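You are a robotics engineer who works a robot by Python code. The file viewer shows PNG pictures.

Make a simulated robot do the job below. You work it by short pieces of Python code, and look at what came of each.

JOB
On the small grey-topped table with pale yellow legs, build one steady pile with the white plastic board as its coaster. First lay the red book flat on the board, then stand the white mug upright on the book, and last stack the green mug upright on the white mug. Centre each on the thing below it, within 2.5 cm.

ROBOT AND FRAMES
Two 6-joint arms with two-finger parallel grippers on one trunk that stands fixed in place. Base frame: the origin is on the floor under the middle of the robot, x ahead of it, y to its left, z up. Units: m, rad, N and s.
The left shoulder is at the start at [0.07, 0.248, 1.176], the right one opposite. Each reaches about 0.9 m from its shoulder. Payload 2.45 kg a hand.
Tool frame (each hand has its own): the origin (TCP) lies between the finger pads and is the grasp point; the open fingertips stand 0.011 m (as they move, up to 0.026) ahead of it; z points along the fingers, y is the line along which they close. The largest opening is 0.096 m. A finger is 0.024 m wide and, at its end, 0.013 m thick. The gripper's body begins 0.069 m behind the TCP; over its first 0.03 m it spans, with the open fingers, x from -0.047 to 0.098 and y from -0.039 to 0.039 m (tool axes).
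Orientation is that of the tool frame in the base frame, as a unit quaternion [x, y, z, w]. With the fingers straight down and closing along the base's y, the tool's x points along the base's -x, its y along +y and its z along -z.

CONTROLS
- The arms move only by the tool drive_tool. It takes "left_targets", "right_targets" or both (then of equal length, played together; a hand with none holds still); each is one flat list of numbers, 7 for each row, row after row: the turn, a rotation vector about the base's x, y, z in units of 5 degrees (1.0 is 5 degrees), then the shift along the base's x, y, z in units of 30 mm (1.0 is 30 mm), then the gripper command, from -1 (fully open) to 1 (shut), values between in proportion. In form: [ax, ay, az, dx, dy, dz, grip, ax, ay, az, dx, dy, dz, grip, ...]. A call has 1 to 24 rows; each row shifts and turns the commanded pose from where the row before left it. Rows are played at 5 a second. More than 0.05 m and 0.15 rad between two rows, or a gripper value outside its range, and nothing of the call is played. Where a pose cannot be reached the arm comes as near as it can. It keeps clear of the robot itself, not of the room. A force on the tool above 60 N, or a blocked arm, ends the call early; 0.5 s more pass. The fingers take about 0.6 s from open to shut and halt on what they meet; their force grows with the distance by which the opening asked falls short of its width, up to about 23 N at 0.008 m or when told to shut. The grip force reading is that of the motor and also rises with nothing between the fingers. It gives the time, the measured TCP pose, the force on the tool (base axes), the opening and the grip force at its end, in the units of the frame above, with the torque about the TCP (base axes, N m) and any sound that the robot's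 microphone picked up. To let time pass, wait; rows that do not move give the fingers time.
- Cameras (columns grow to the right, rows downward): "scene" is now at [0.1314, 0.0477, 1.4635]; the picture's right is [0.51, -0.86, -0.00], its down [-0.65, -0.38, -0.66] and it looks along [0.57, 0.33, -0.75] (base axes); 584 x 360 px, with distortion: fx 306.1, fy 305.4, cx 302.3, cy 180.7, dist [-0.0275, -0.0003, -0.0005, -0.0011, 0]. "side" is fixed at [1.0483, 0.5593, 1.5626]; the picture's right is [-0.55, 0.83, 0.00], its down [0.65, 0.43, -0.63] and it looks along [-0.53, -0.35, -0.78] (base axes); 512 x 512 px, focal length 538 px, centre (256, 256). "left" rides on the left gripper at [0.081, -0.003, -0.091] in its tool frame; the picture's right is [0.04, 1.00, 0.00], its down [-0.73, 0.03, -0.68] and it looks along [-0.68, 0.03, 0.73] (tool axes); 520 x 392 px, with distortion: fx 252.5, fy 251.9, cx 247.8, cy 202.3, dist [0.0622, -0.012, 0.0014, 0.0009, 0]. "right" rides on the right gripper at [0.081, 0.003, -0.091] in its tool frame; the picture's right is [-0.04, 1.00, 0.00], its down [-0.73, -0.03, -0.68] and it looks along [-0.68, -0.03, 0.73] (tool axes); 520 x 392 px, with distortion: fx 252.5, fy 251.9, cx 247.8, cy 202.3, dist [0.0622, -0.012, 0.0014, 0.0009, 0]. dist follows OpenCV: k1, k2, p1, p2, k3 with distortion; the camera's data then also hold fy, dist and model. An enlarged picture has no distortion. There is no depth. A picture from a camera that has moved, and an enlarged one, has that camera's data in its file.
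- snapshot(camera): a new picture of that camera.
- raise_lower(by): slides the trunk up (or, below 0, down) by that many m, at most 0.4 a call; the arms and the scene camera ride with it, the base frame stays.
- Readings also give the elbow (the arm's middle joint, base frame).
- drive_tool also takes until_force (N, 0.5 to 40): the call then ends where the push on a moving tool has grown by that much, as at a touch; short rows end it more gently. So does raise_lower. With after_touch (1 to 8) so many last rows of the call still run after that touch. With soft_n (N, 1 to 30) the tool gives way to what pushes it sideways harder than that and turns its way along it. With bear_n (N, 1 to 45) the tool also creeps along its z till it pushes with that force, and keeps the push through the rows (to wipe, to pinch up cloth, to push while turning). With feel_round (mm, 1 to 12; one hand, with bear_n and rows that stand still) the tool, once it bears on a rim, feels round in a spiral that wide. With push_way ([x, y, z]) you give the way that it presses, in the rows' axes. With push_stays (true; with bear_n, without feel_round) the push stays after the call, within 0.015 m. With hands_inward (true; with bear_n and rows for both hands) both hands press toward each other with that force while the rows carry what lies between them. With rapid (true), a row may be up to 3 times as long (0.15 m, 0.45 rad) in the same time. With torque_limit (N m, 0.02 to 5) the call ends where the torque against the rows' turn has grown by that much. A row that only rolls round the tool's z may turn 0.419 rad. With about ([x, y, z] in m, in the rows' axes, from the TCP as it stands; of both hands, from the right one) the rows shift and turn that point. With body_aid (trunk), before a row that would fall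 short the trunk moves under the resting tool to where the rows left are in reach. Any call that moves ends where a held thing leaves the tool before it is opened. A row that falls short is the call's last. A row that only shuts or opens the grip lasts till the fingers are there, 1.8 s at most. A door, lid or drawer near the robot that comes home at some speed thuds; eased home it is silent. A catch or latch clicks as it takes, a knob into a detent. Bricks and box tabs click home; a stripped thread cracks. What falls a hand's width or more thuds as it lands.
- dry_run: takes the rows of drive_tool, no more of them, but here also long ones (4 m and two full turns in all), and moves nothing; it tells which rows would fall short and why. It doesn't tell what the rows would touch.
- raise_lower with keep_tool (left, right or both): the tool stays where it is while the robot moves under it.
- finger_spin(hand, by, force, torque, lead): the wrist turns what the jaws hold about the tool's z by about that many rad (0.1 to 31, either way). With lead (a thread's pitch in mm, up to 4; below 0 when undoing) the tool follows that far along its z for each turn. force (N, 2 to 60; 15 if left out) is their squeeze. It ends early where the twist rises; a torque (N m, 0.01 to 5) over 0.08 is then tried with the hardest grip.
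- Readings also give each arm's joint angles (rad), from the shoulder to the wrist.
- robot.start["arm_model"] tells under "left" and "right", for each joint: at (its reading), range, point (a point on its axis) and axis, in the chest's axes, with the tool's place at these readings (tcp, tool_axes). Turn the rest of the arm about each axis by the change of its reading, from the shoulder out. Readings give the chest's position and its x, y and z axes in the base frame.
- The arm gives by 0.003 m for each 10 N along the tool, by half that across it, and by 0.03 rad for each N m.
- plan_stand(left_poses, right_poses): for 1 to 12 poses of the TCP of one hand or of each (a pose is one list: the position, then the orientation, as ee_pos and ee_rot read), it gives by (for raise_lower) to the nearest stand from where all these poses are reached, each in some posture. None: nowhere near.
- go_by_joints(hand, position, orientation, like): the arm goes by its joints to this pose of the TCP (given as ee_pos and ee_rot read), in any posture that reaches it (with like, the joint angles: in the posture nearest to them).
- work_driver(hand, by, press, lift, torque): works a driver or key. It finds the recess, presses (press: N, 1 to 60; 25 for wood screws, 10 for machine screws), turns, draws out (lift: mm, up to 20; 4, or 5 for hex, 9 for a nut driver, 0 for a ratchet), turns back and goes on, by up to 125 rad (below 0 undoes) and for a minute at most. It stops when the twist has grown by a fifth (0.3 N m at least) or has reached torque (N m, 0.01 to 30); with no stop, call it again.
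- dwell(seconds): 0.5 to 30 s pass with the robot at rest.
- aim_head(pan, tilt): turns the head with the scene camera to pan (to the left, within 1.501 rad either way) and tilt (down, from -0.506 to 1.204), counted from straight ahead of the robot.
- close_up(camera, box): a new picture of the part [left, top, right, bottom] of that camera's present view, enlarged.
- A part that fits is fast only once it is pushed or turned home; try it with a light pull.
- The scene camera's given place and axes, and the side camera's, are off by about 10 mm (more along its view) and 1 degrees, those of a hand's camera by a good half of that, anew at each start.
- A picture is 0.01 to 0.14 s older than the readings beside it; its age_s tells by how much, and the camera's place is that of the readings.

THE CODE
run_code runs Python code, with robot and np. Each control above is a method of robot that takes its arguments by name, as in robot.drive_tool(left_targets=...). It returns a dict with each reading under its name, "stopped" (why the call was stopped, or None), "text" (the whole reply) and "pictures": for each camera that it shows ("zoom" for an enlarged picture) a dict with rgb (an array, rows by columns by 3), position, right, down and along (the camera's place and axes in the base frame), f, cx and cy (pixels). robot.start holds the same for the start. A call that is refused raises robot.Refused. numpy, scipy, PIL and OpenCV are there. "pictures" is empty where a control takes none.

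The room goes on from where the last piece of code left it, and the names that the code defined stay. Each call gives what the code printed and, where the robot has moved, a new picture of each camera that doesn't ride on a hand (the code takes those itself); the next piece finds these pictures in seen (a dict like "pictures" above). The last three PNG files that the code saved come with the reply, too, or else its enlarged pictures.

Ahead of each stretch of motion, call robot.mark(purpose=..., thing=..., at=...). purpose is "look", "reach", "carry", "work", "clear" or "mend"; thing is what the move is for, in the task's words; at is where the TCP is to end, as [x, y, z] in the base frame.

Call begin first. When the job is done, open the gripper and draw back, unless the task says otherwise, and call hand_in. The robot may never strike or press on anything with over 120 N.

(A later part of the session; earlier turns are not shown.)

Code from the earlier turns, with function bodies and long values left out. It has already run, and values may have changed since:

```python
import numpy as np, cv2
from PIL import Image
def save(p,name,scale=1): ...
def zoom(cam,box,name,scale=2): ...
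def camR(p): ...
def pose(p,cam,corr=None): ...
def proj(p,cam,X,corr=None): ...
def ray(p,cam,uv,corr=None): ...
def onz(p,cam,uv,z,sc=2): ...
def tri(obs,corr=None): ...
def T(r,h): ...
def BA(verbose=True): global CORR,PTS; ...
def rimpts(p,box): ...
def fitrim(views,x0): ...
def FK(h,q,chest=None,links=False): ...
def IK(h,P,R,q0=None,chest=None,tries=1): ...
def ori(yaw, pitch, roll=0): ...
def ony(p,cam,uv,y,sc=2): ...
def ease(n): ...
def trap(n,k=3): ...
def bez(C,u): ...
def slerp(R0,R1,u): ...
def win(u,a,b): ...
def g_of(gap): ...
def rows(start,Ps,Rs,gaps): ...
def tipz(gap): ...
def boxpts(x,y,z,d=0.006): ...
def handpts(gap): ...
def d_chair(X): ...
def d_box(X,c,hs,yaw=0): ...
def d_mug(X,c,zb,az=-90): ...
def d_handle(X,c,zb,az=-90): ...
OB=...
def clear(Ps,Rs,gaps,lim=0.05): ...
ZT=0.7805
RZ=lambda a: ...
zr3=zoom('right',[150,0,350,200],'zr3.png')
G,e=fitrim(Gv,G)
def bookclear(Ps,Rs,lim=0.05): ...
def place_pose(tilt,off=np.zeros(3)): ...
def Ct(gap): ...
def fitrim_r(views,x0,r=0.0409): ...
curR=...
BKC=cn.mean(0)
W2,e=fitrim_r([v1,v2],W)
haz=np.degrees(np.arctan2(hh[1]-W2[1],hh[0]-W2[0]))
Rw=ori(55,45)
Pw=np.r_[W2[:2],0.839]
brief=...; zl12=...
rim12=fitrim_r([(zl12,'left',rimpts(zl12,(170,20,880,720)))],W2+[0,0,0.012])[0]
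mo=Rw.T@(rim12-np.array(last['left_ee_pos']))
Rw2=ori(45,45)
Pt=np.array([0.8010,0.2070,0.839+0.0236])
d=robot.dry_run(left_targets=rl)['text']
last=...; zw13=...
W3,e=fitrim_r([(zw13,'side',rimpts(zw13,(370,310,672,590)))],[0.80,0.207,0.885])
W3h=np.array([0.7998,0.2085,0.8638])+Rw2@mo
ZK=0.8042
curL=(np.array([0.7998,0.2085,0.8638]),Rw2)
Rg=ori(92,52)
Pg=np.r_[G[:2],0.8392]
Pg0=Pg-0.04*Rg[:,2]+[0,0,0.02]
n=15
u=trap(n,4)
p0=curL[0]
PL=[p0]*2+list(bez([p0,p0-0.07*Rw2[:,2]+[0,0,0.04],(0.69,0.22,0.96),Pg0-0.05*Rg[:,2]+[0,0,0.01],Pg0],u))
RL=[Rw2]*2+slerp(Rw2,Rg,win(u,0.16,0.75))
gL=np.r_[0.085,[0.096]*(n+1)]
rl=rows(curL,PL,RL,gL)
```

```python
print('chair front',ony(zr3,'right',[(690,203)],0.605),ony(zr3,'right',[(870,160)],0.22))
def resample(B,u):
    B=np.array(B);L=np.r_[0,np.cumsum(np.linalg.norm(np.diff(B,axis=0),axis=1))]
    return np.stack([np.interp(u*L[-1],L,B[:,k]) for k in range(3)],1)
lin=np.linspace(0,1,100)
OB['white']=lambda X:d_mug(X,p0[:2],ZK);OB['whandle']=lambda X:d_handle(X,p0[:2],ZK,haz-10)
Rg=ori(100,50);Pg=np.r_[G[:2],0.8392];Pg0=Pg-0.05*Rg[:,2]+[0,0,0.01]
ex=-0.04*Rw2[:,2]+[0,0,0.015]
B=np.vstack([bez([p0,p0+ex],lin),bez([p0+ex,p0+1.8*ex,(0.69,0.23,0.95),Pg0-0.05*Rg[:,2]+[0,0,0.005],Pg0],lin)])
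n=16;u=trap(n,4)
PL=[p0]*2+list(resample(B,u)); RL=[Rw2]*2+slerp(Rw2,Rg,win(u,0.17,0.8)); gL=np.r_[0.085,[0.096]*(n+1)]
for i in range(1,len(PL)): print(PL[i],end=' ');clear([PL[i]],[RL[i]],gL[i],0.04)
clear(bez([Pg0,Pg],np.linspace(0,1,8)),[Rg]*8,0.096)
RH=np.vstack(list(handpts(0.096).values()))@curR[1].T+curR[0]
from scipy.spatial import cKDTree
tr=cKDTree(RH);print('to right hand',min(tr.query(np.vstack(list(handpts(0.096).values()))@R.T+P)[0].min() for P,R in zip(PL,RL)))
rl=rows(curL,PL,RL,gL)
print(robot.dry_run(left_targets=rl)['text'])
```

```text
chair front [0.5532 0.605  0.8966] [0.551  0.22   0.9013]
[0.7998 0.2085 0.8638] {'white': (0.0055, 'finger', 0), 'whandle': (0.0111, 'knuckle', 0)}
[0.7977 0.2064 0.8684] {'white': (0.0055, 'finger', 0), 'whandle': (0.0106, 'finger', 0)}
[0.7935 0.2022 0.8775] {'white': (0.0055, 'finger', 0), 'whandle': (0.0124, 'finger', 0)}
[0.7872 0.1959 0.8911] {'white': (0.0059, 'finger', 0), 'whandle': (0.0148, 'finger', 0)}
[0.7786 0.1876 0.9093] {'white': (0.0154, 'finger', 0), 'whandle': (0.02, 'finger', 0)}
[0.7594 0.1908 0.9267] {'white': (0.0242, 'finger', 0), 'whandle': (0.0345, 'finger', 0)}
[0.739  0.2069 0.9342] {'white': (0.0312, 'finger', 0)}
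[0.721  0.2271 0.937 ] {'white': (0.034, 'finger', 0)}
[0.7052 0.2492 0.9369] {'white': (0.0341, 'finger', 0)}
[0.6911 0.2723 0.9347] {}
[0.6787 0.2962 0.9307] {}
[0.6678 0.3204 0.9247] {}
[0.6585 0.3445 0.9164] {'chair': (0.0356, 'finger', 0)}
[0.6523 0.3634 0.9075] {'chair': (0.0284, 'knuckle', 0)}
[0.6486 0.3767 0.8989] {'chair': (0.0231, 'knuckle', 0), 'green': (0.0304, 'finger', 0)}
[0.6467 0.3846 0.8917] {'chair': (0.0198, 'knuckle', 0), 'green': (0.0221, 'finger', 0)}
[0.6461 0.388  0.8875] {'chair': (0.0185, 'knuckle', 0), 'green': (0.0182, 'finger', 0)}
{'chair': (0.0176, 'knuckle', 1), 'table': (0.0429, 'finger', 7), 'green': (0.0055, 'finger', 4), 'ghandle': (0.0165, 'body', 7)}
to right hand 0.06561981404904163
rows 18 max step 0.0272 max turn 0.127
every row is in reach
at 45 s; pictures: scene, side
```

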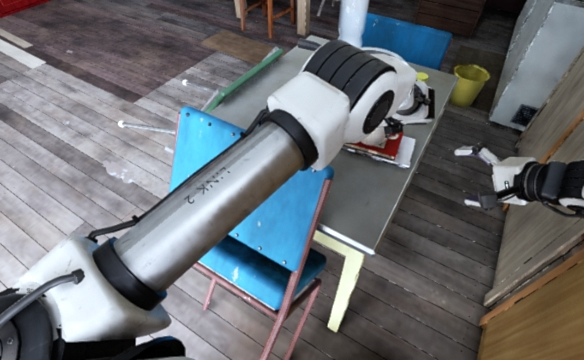

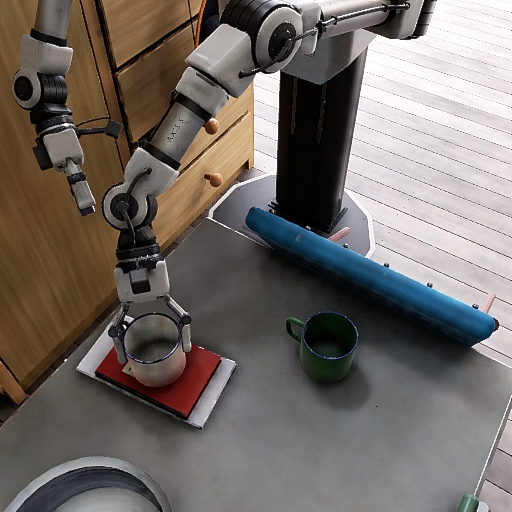

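```python
ex=-0.025*Rw2[:,2]+[0,0,0.028]
B=np.vstack([bez([p0,p0+ex],lin),bez([p0+ex,p0+1.8*ex,(0.69,0.24,0.95),Pg0-0.05*Rg[:,2]+[0,0,0.005],Pg0],lin)])
PL=list(resample(B,u)); RL=slerp(Rw2,Rg,win(u,0.18,0.85))
clear(PL,RL,0.096)
print('to right hand',min(tr.query(np.vstack(list(handpts(0.096).values()))@R.T+P)[0].min() for P,R in zip(PL,RL)))
rl=rows(curL,PL,RL,0.096)
d=robot.dry_run(left_targets=rl)['text'];print(d)
if 'every row' in d:
    robot.mark(purpose='clear',thing='white mug',at=[float(x) for x in p0])
    last=robot.drive_tool(left_targets=rows(curL,[p0]*2,[Rw2]*2,[0.084,0.096]));brief(last)
    if last['left_finger_gap']>0.094:
        robot.mark(purpose='reach',thing='green mug',at=[float(x) for x in Pg])
        last=robot.drive_tool(left_targets=rl);curL=(PL[-1],RL[-1]);brief(last);print(curL[0])
    zl14=zoom('left',[140,50,360,270],'zl14.png')
    zw14=zoom('side',[105,300,205,400],'zw14.png')
    zr14=zoom('right',[270,0,440,110],'zr14.png')
```

```text
{'chair': (0.0185, 'knuckle', 15), 'green': (0.0182, 'finger', 15), 'ghandle': (0.0409, 'finger', 15), 'white': (0.0055, 'finger', 0), 'whandle': (0.0114, 'finger', 0), 'book': (0.0485, 'finger', 0)}
to right hand 0.06751842081332543
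rows 16 max step 0.0267 max turn 0.12
every row is in reach
rows 2 max step 0.0 max turn 0.0
time: 45.4
left_ee_pos: [0.7981, 0.2091, 0.865]
left_ee_rot: [0.854, 0.353, 0.354, -0.146]
left_force: [0.2, -0.1, -1.2]
left_mean force: [-0.16, 0.17, 0.49]
left_ft_torque: [0.0, -0.03, -0.01]
left_finger_gap: 0.0961
left_finger_force: 0.1
time: 49.2
left_ee_pos: [0.6455, 0.3891, 0.8897]
left_ee_rot: [0.606, 0.718, 0.221, -0.261]
left_force: [-0.7, 0.2, -0.7]
left_ft_torque: [-0.05, 0.0, 0.02]
left_finger_gap: 0.0961
left_finger_force: 0.0
[0.6461 0.388  0.8875]
zl14.png (392, 520, 3) 454.8 256.3 270.0
zw14.png (512, 512, 3) 2751.9 773.1 -225.3
zr14.png (392, 520, 3) 801.1 -67.8 628.3
at 49 s; pictures: scene, side, zl14.png, zw14.png, zr14.png
```

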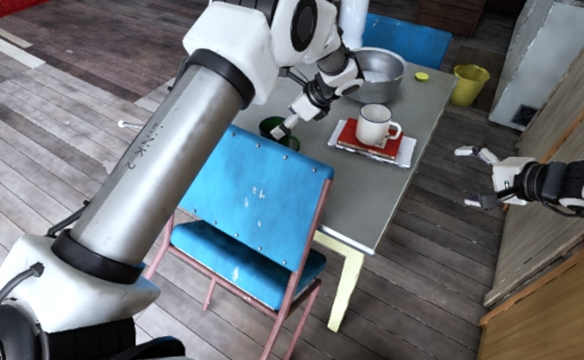

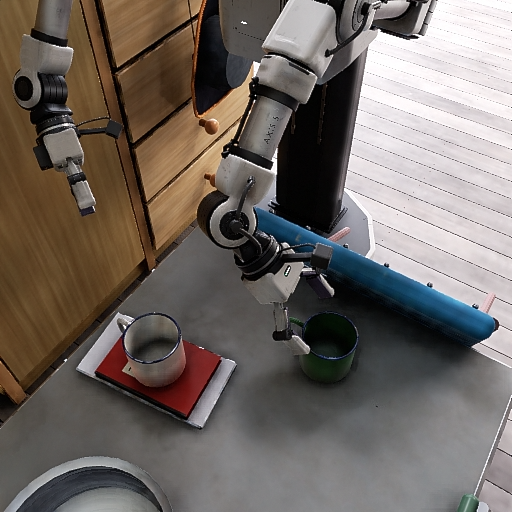

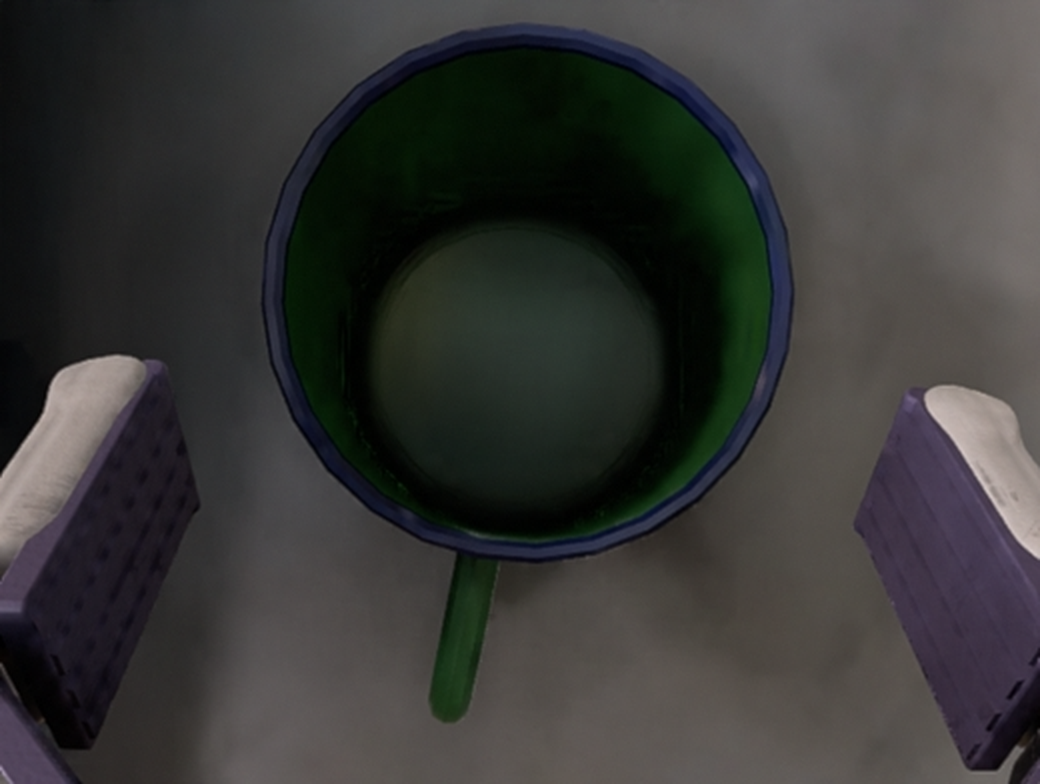

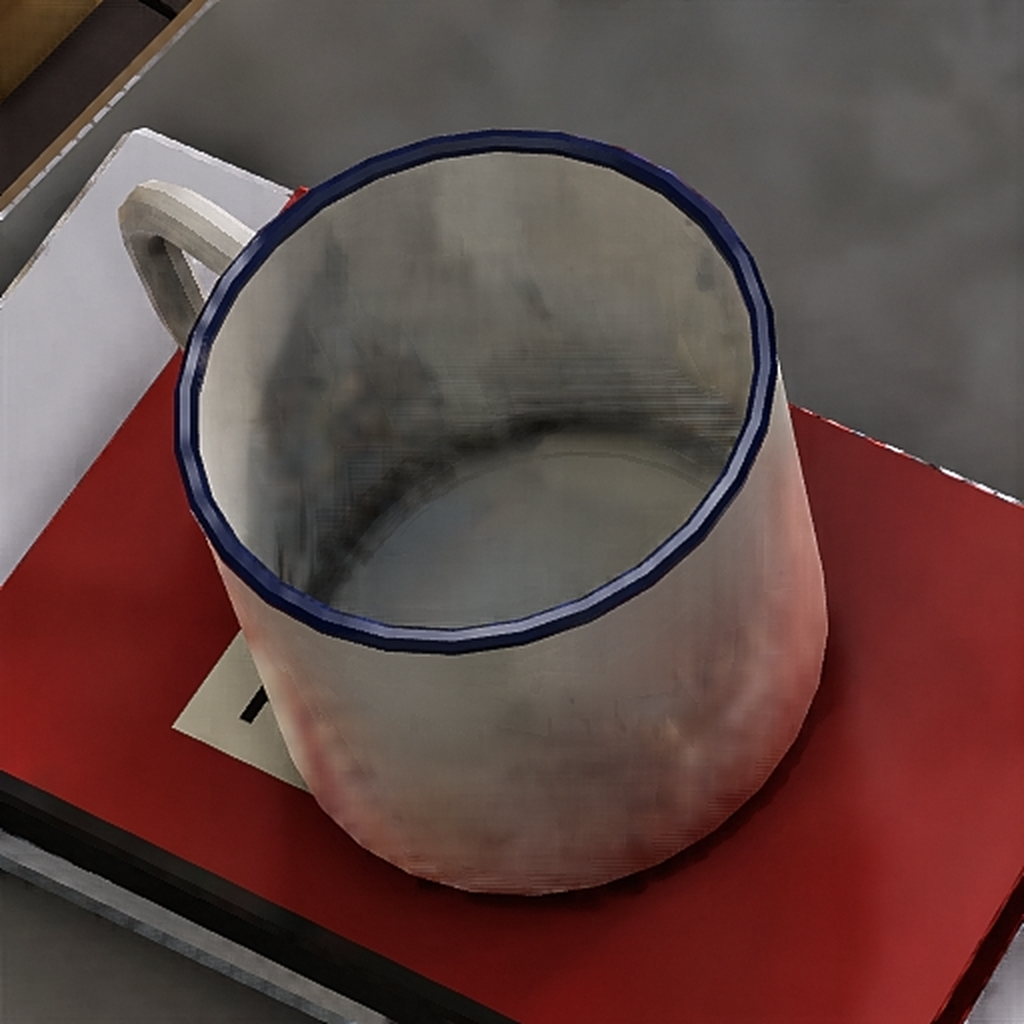

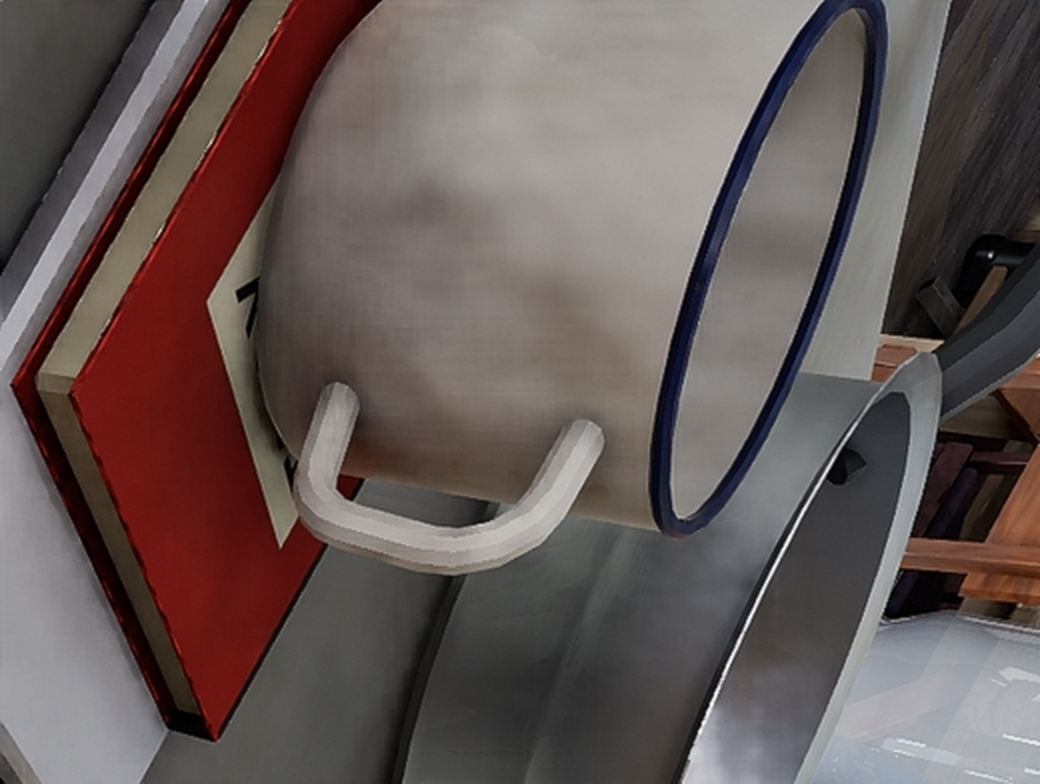

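```python
zs14=zoom('scene',[340,90,420,160],'zs14.png')
vs=[(zw14,'side',rimpts(zw14,(165,120,790,665))),(zr14,'right',rimpts(zr14,(640,0,900,540))),(zs14,'scene',rimpts(zs14,(300,100,750,380)))]
def clean(v,C):
    p,c,uv=v; d=np.abs(np.linalg.norm(onz(p,c,uv,C[2],1)[:,:2]-C[:2],axis=1)-0.0409); return p,c,uv[d<0.009]
vs=[clean(v,np.array([0.8,0.208,0.8855])) for v in vs]
for v in vs: print(v[1],len(v[2]),fitrim_r([v],W3h))
W3,e=fitrim_r(vs,W3h);print('white',W3,e,W3[:2]-BKC[:2])
Gh,e=fitrim_r([(zl14,'left',rimpts(zl14,(250,10,810,575)))],G);print('green',Gh,e,G)
rel=Gh-np.array(last['left_ee_pos']); print(curL[0]+rel)
Pg=curL[0]+rel-[0,0,0.0215]
uu=trap(7,2)
PL=list(bez([curL[0],Pg],uu))+[Pg]*2; gL=[0.096]*7+[0.082,0.0]
rl=rows(curL,PL,[Rg]*9,gL)
if np.linalg.norm(Pg[:2]-G[:2])<0.004:
    robot.mark(purpose='reach',thing='green mug',at=[float(x) for x in Pg])
    last=robot.drive_tool(left_targets=rl); curL=(Pg,Rg); brief(last); st15=last
    zl15=zoom('left',[110,60,400,320],'zl15.png')
    if not last['stopped'] and last['left_finger_gap']>0.078:
        robot.mark(purpose='carry',thing='green mug',at=[float(W3[0]),float(W3[1]),0.945])
        PL=[Pg+np.array([0.002,0,0.014])*x for x in trap(4,1)]
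        last=robot.drive_tool(left_targets=rows(curL,PL,[Rg]*4,0.0)); curL=(PL[-1],Rg); brief(last)
        zl16=zoom('left',[110,60,400,320],'zl16.png')
```

```text
zs14.png (359, 584, 3) 1555.3 -105.3 464.8
side 6615 (array([0.8004, 0.2092, 0.8866]), np.float64(0.00034707152669027414))
right 3428 (array([0.7992, 0.2082, 0.887 ]), np.float64(0.0011695644369087478))
scene 2565 (array([0.7984, 0.2088, 0.8878]), np.float64(0.0008270474292207669))
white [0.8003 0.2092 0.8866] 0.0007620723725206845 [-0.0008  0.001 ]
green [0.6399 0.4196 0.8624] 0.00035241084909402577 [0.6405 0.4197 0.8617 0.0409]
[0.6405 0.4185 0.8602]
rows 9 max step 0.0116 max turn 0.0
time: 52.1
left_ee_pos: [0.6409, 0.418, 0.8409]
left_ee_rot: [0.604, 0.72, 0.22, -0.261]
left_force: [-0.8, -0.1, 0.7]
left_mean force: [-0.28, -0.23, 0.81]
left_ft_torque: [-0.06, 0.15, 0.01]
left_finger_gap: 0.0823
left_finger_force: 21.8
zl15.png (392, 520, 3) 385.3 249.7 214.1
rows 4 max step 0.0047 max turn 0.0
time: 54.0
left_ee_pos: [0.6416, 0.4171, 0.8535]
left_ee_rot: [0.603, 0.72, 0.223, -0.261]
left_force: [0.2, 0.5, -1.5]
left_ft_torque: [-0.01, 0.02, 0.02]
left_finger_gap: 0.0823
left_finger_force: 22.0
zl16.png (392, 520, 3) 385.3 249.7 214.1
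at 54 s; pictures: scene, side, zs14.png, zl15.png, zl16.png
```

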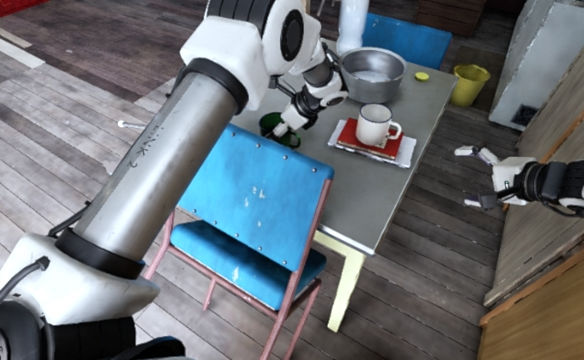

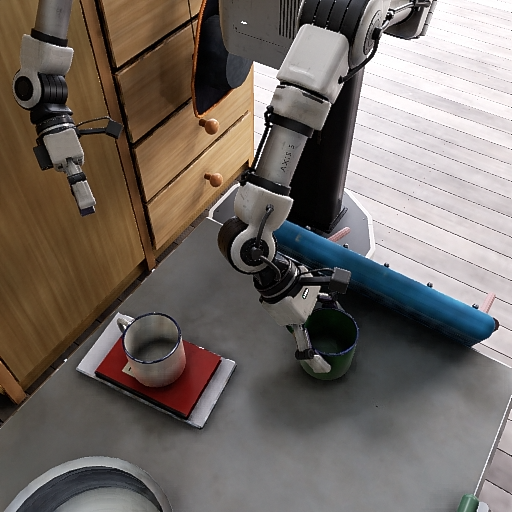

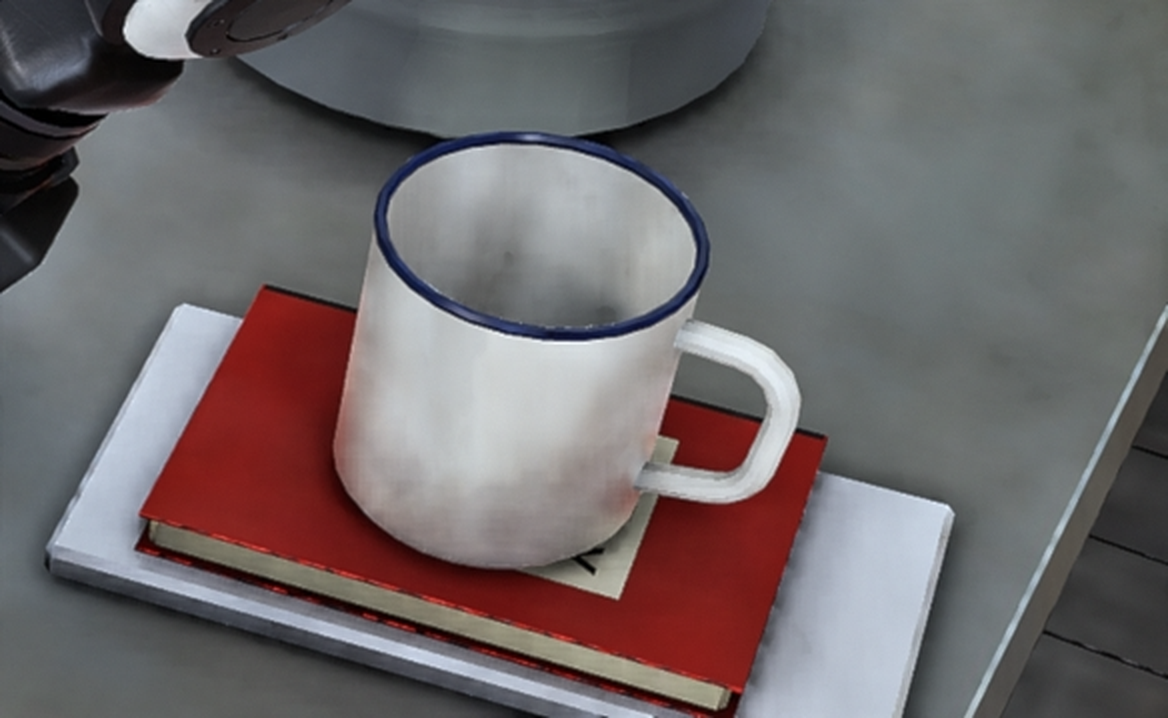

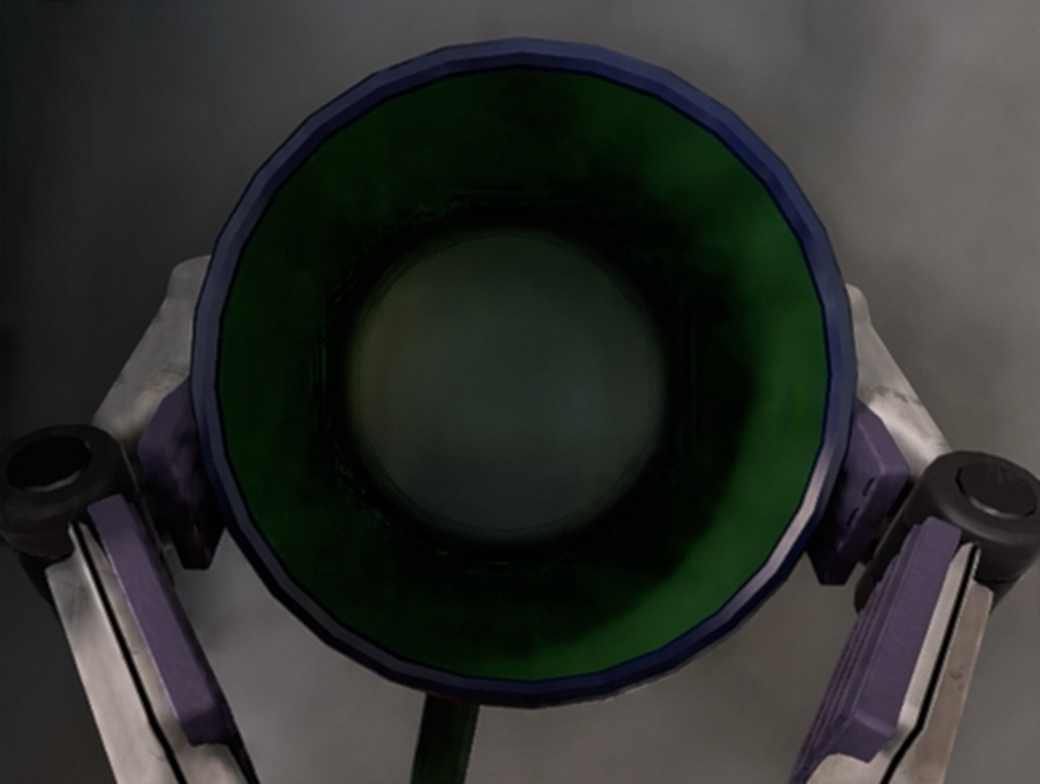

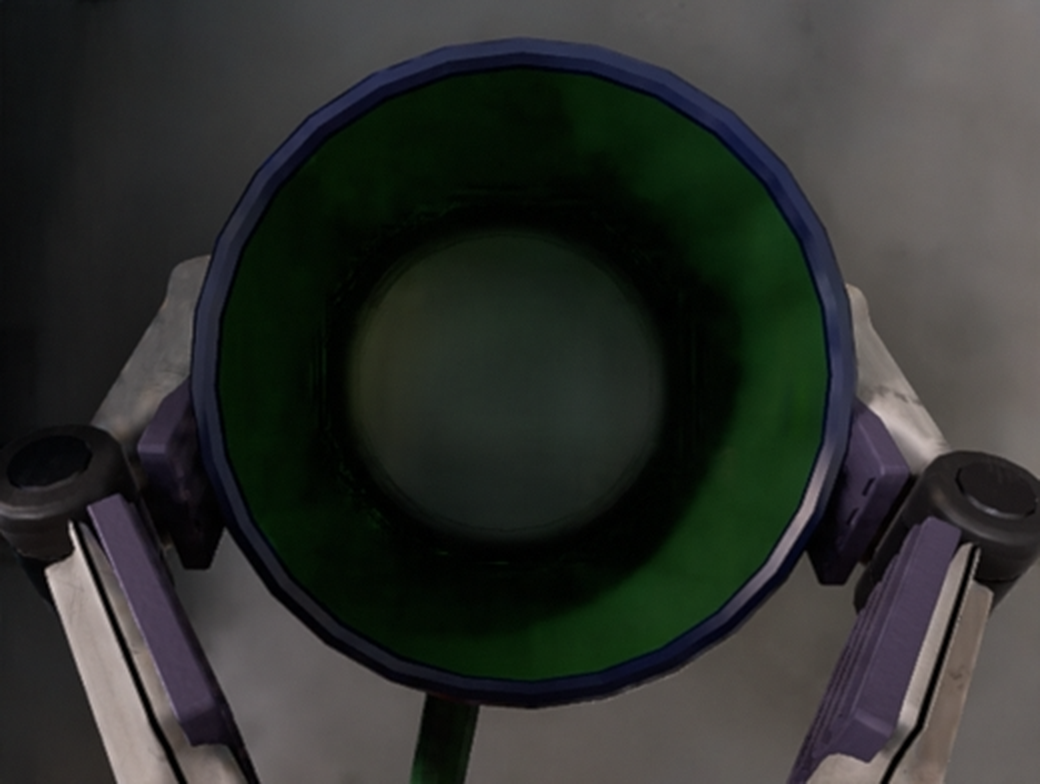

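```python
rim16,e=fitrim_r([(zl16,'left',rimpts(zl16,(185,20,862,720)))],G+[0,0,0.014,0])
go=T(last,'left')[1].T@(rim16-np.array(last['left_ee_pos']));print(rim16,e,Rg@go)
Rg2=ori(45,50)
Ph=np.r_[np.array([0.8007,0.2080])-(Rg2@go)[:2],0.954]
n=20;u=trap(n,4)
PL=bez([curL[0],curL[0]+[0.03,-0.02,0.05],(0.70,0.34,0.985),Ph+[-0.008,0.01,0.025],Ph],u);RL=slerp(Rg,Rg2,win(u,0.25,0.95))
clear(PL,RL,0.082)
an=np.linspace(0,6.283,36);MP=np.array([[.042*np.cos(a),.042*np.sin(a),z] for a in an for z in(-.059,-.03,0.02)]+[[0,-.076,z] for z in(-.043,0.01)])@Rg
print([round(float(OB['white'](MP@R.T+P).min()),3) for P,R in zip(PL,RL)])
rl=rows(curL,PL,RL,0.0)
d=robot.dry_run(left_targets=rl)['text'];print(d)
if 'every row' in d and min(OB['white'](MP@R.T+P).min() for P,R in zip(PL[:-3],RL[:-3]))>0.01:
    robot.mark(purpose='carry',thing='green mug',at=[float(Ph[0]),float(Ph[1]),0.946])
    last=robot.drive_tool(left_targets=rl); curL=(PL[-1],RL[-1]); brief(last);print(curL[0])
    zl17=zoom('left',[110,60,400,320],'zl17.png')
    zw17=zoom('side',[90,270,215,395],'zw17.png')
    zr17=zoom('right',[300,0,500,130],'zr17.png')
```

```text
[0.6418 0.4188 0.8748] 0.0003535607890987045 [0.0003 0.0018 0.0213]
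{'chair': (0.0284, 'knuckle', 0), 'green': (-0.0104, 'finger', 2), 'ghandle': (0.0256, 'finger', 3), 'white': (0.0461, 'finger', 19)}
[0.162, 0.157, 0.151, 0.141, 0.128, 0.114, 0.105, 0.096, 0.08, 0.063, 0.045, 0.03, 0.02, 0.021, 0.022, 0.021, 0.019, 0.015, 0.011, 0.008]
rows 20 max step 0.0192 max turn 0.086
every row is in reach
time: 59.1
left_ee_pos: [0.7972, 0.2058, 0.9534]
left_ee_rot: [0.868, 0.36, 0.316, -0.131]
left_force: [-0.6, -0.2, -1.5]
left_ft_torque: [0.0, -0.02, -0.01]
left_finger_gap: 0.0823
left_finger_force: 21.9
[0.7991 0.2073 0.954 ]
zl17.png (392, 520, 3) 385.3 249.7 214.1
zw17.png (512, 512, 3) 2201.5 679.9 -57.3
zr17.png (392, 520, 3) 692.7 -138.2 543.3
at 59 s; pictures: scene, side, zl17.png, zw17.png, zr17.png
```

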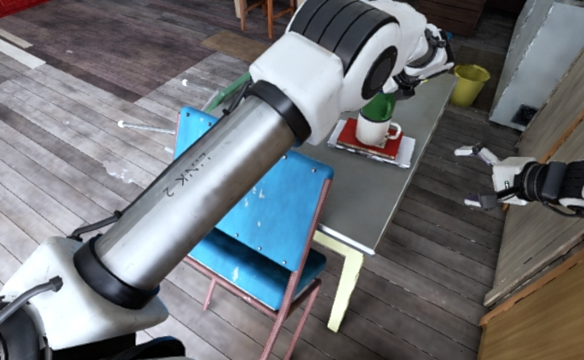

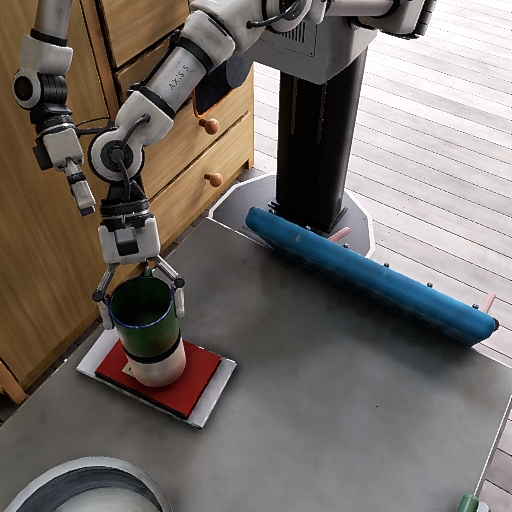

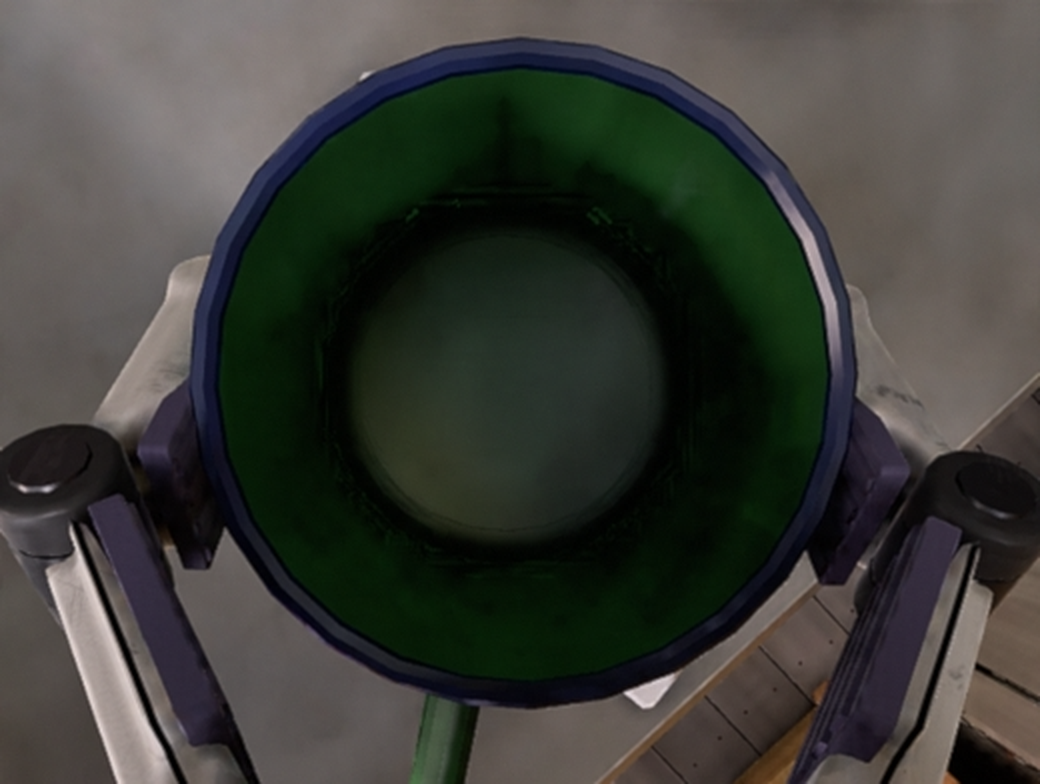

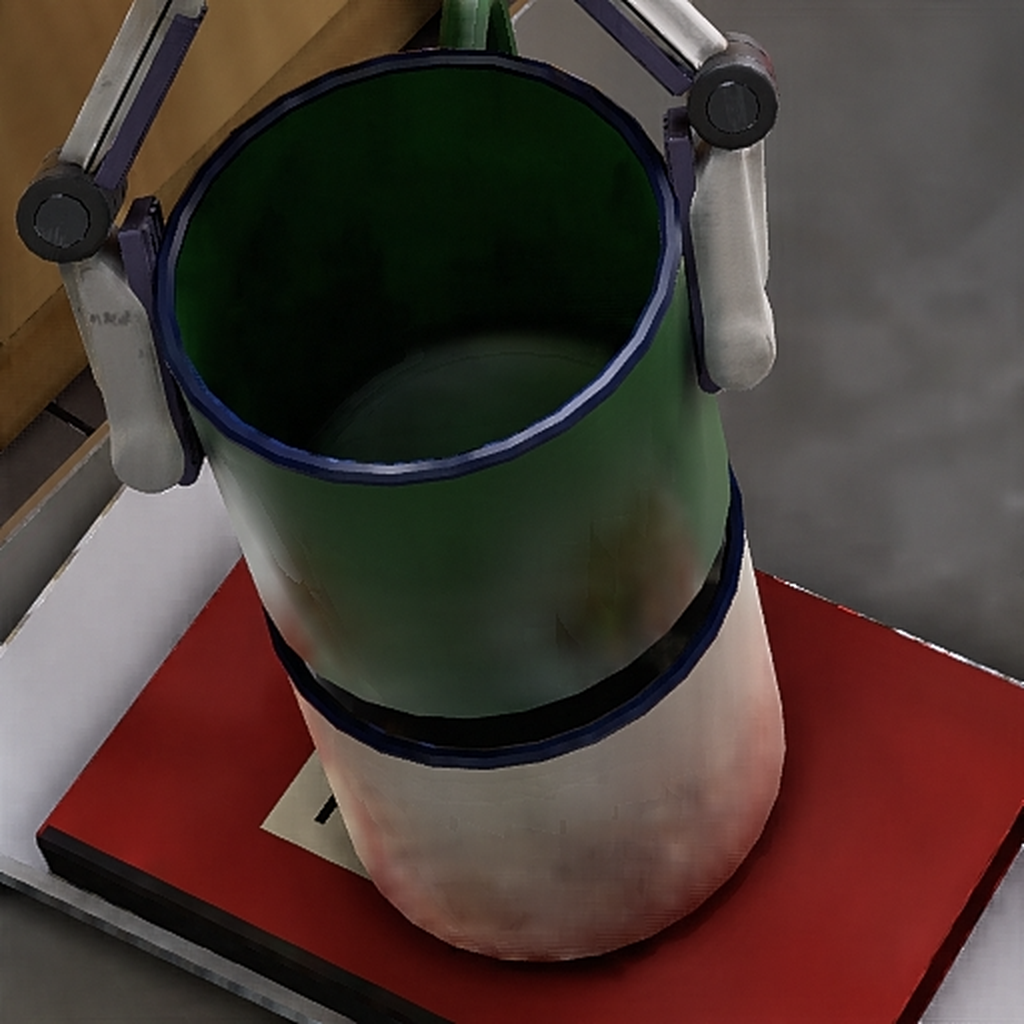

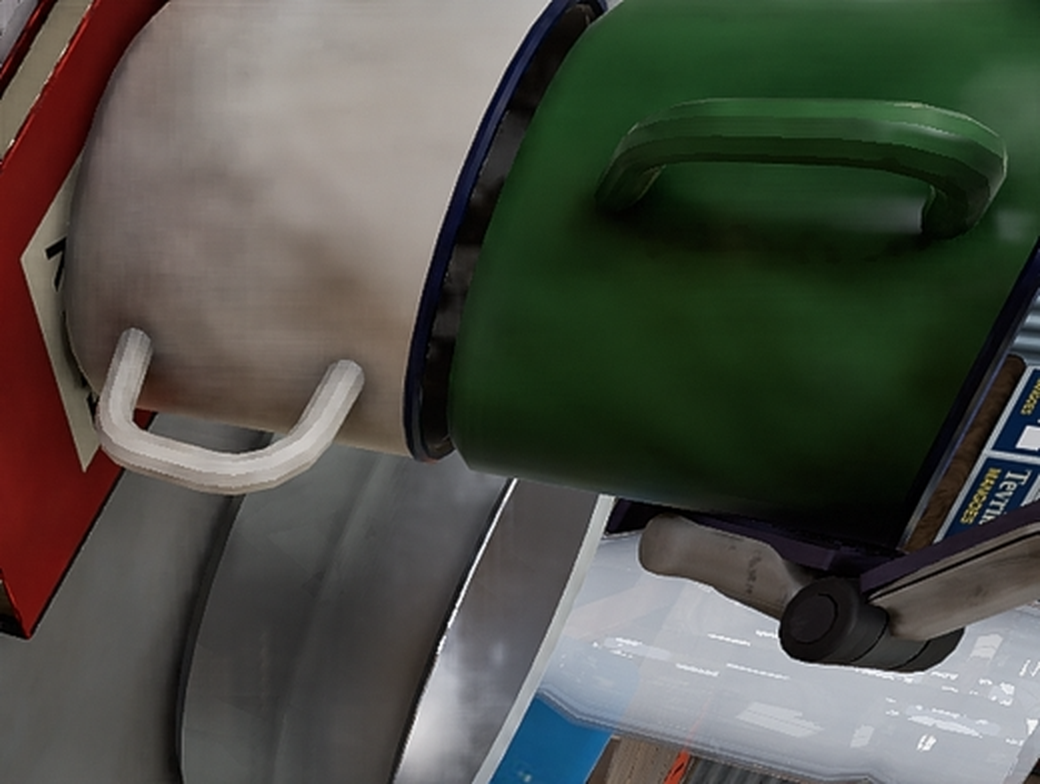

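```python
def clean(v,C,tol=0.009):
    p,c,uv=v; d=np.abs(np.linalg.norm(onz(p,c,uv,C[2],1)[:,:2]-C[:2],axis=1)-0.0409); return p,c,uv[d<tol]
v=(zw17,'side',rimpts(zw17,(150,40,690,495)));C=np.array([0.8,0.208,0.9755])
for tol in(0.006,0.003,0.0025):
    C,e=fitrim_r([clean(v,C,tol)],C);print(C,e,C-W3)
zs17=zoom('scene',[345,85,410,150],'zs17.png')
def overlay(p,cam,circles,name):
    im=np.array(Image.fromarray(p['rgb']).resize((p['rgb'].shape[1]*2,p['rgb'].shape[0]*2),Image.LANCZOS))
    im=(255*(im/255.)**0.7).astype(np.uint8)
    for c,r,col in circles:
        a=np.linspace(0,6.283,90);X=np.c_[c[0]+r*np.cos(a),c[1]+r*np.sin(a),np.full(90,c[2])]
        for q in proj(p,cam,X)*2: cv2.circle(im,(int(q[0]),int(q[1])),1,col,-1)
    Image.fromarray(im).save(name)
cs_=[(C,0.0409,(255,255,0)),(W3,0.0409,(0,255,255)),(np.r_[W3[:2],C[2]-0.0775],0.0412,(255,0,255))]
overlay(zw17,'side',cs_,'ov1.png');overlay(zs17,'scene',cs_,'ov2.png')
```

```text
[0.7988 0.2071 0.9746] 0.0005429126589289383 [-0.0015 -0.0021  0.088 ]
[0.7988 0.2071 0.9746] 0.000542912659666395 [-0.0015 -0.0021  0.088 ]
[0.7988 0.2071 0.9746] 0.000542912659666395 [-0.0015 -0.0021  0.088 ]
zs17.png (359, 584, 3) 1673.5 -121.4 527.4
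at 59 s; pictures: zs17.png, ov1.png, ov2.png
```

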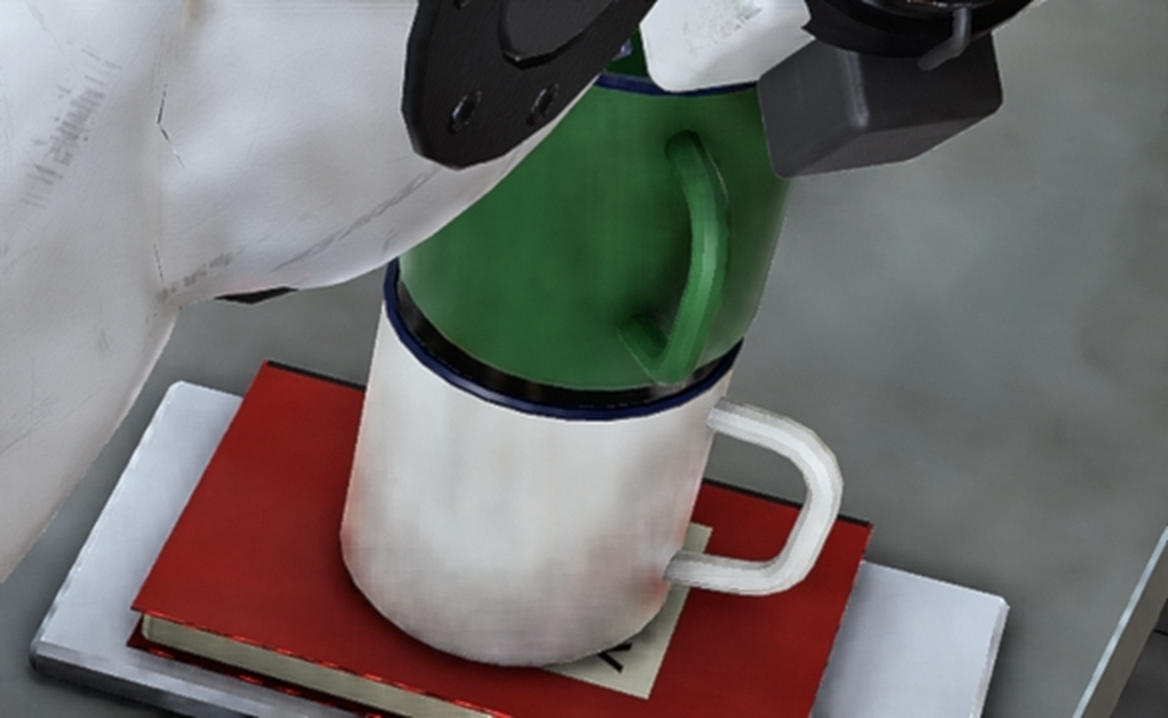

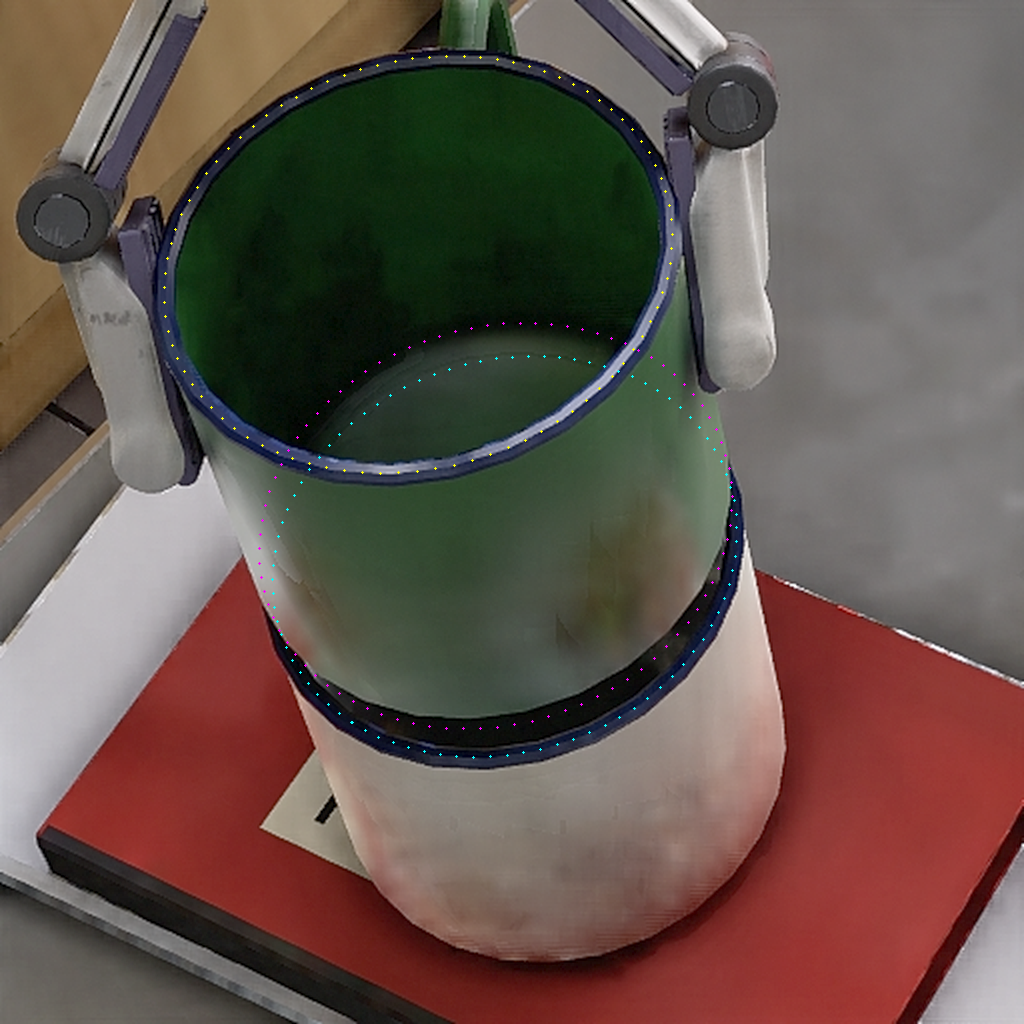

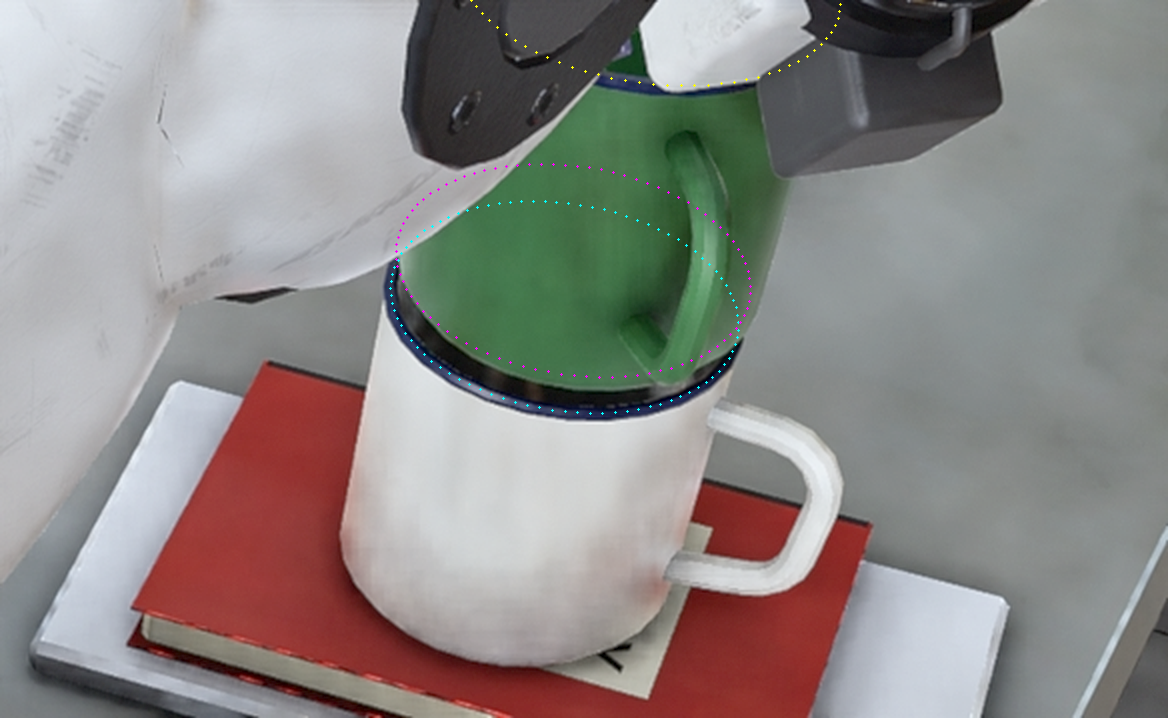

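```python
dxy=np.array([0.0015,0.0018,0])
PL=[curL[0]+dxy*min(1,k/2)-[0,0,0.0011*k] for k in range(1,13)]
robot.mark(purpose='carry',thing='green mug',at=[float(PL[-1][0]),float(PL[-1][1]),0.947])
last=robot.drive_tool(left_targets=rows(curL,PL,[Rg2]*12,0.0),until_force=3.0);brief(last)
zw18=zoom('side',[90,270,215,395],'zw18.png')
zr18=zoom('right',[300,0,500,130],'zr18.png')
zs18=zoom('scene',[345,85,410,150],'zs18.png')
v=(zw18,'side',rimpts(zw18,(150,40,720,540)));C=np.array([0.8,0.209,0.968])
for tol in(0.006,0.003):
    C,e=fitrim_r([clean(v,C,tol)],C)
print(C,e,C-W3)
```

```text
rows 12 max step 0.0016 max turn 0.0
time: 61.5
left_ee_pos: [0.8003, 0.2095, 0.948]
left_ee_rot: [0.868, 0.36, 0.315, -0.13]
left_force: [-0.7, -1.7, 0.8]
left_ft_torque: [0.0, 0.04, -0.02]
left_finger_gap: 0.0823
left_finger_force: 22.5
stopped in row 10 (left hand): the force on the tool changed by as much as was asked; the commanded pose now lies on the row's line, as far along as the tool got
zw18.png (512, 512, 3) 2201.5 679.9 -57.3
zr18.png (392, 520, 3) 692.7 -138.2 543.3
zs18.png (359, 584, 3) 1673.5 -121.4 527.4
[0.8013 0.2104 0.9697] 0.0005379265784465864 [0.001  0.0012 0.0831]
at 61 s; pictures: scene, side, zw18.png, zr18.png, zs18.png
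```

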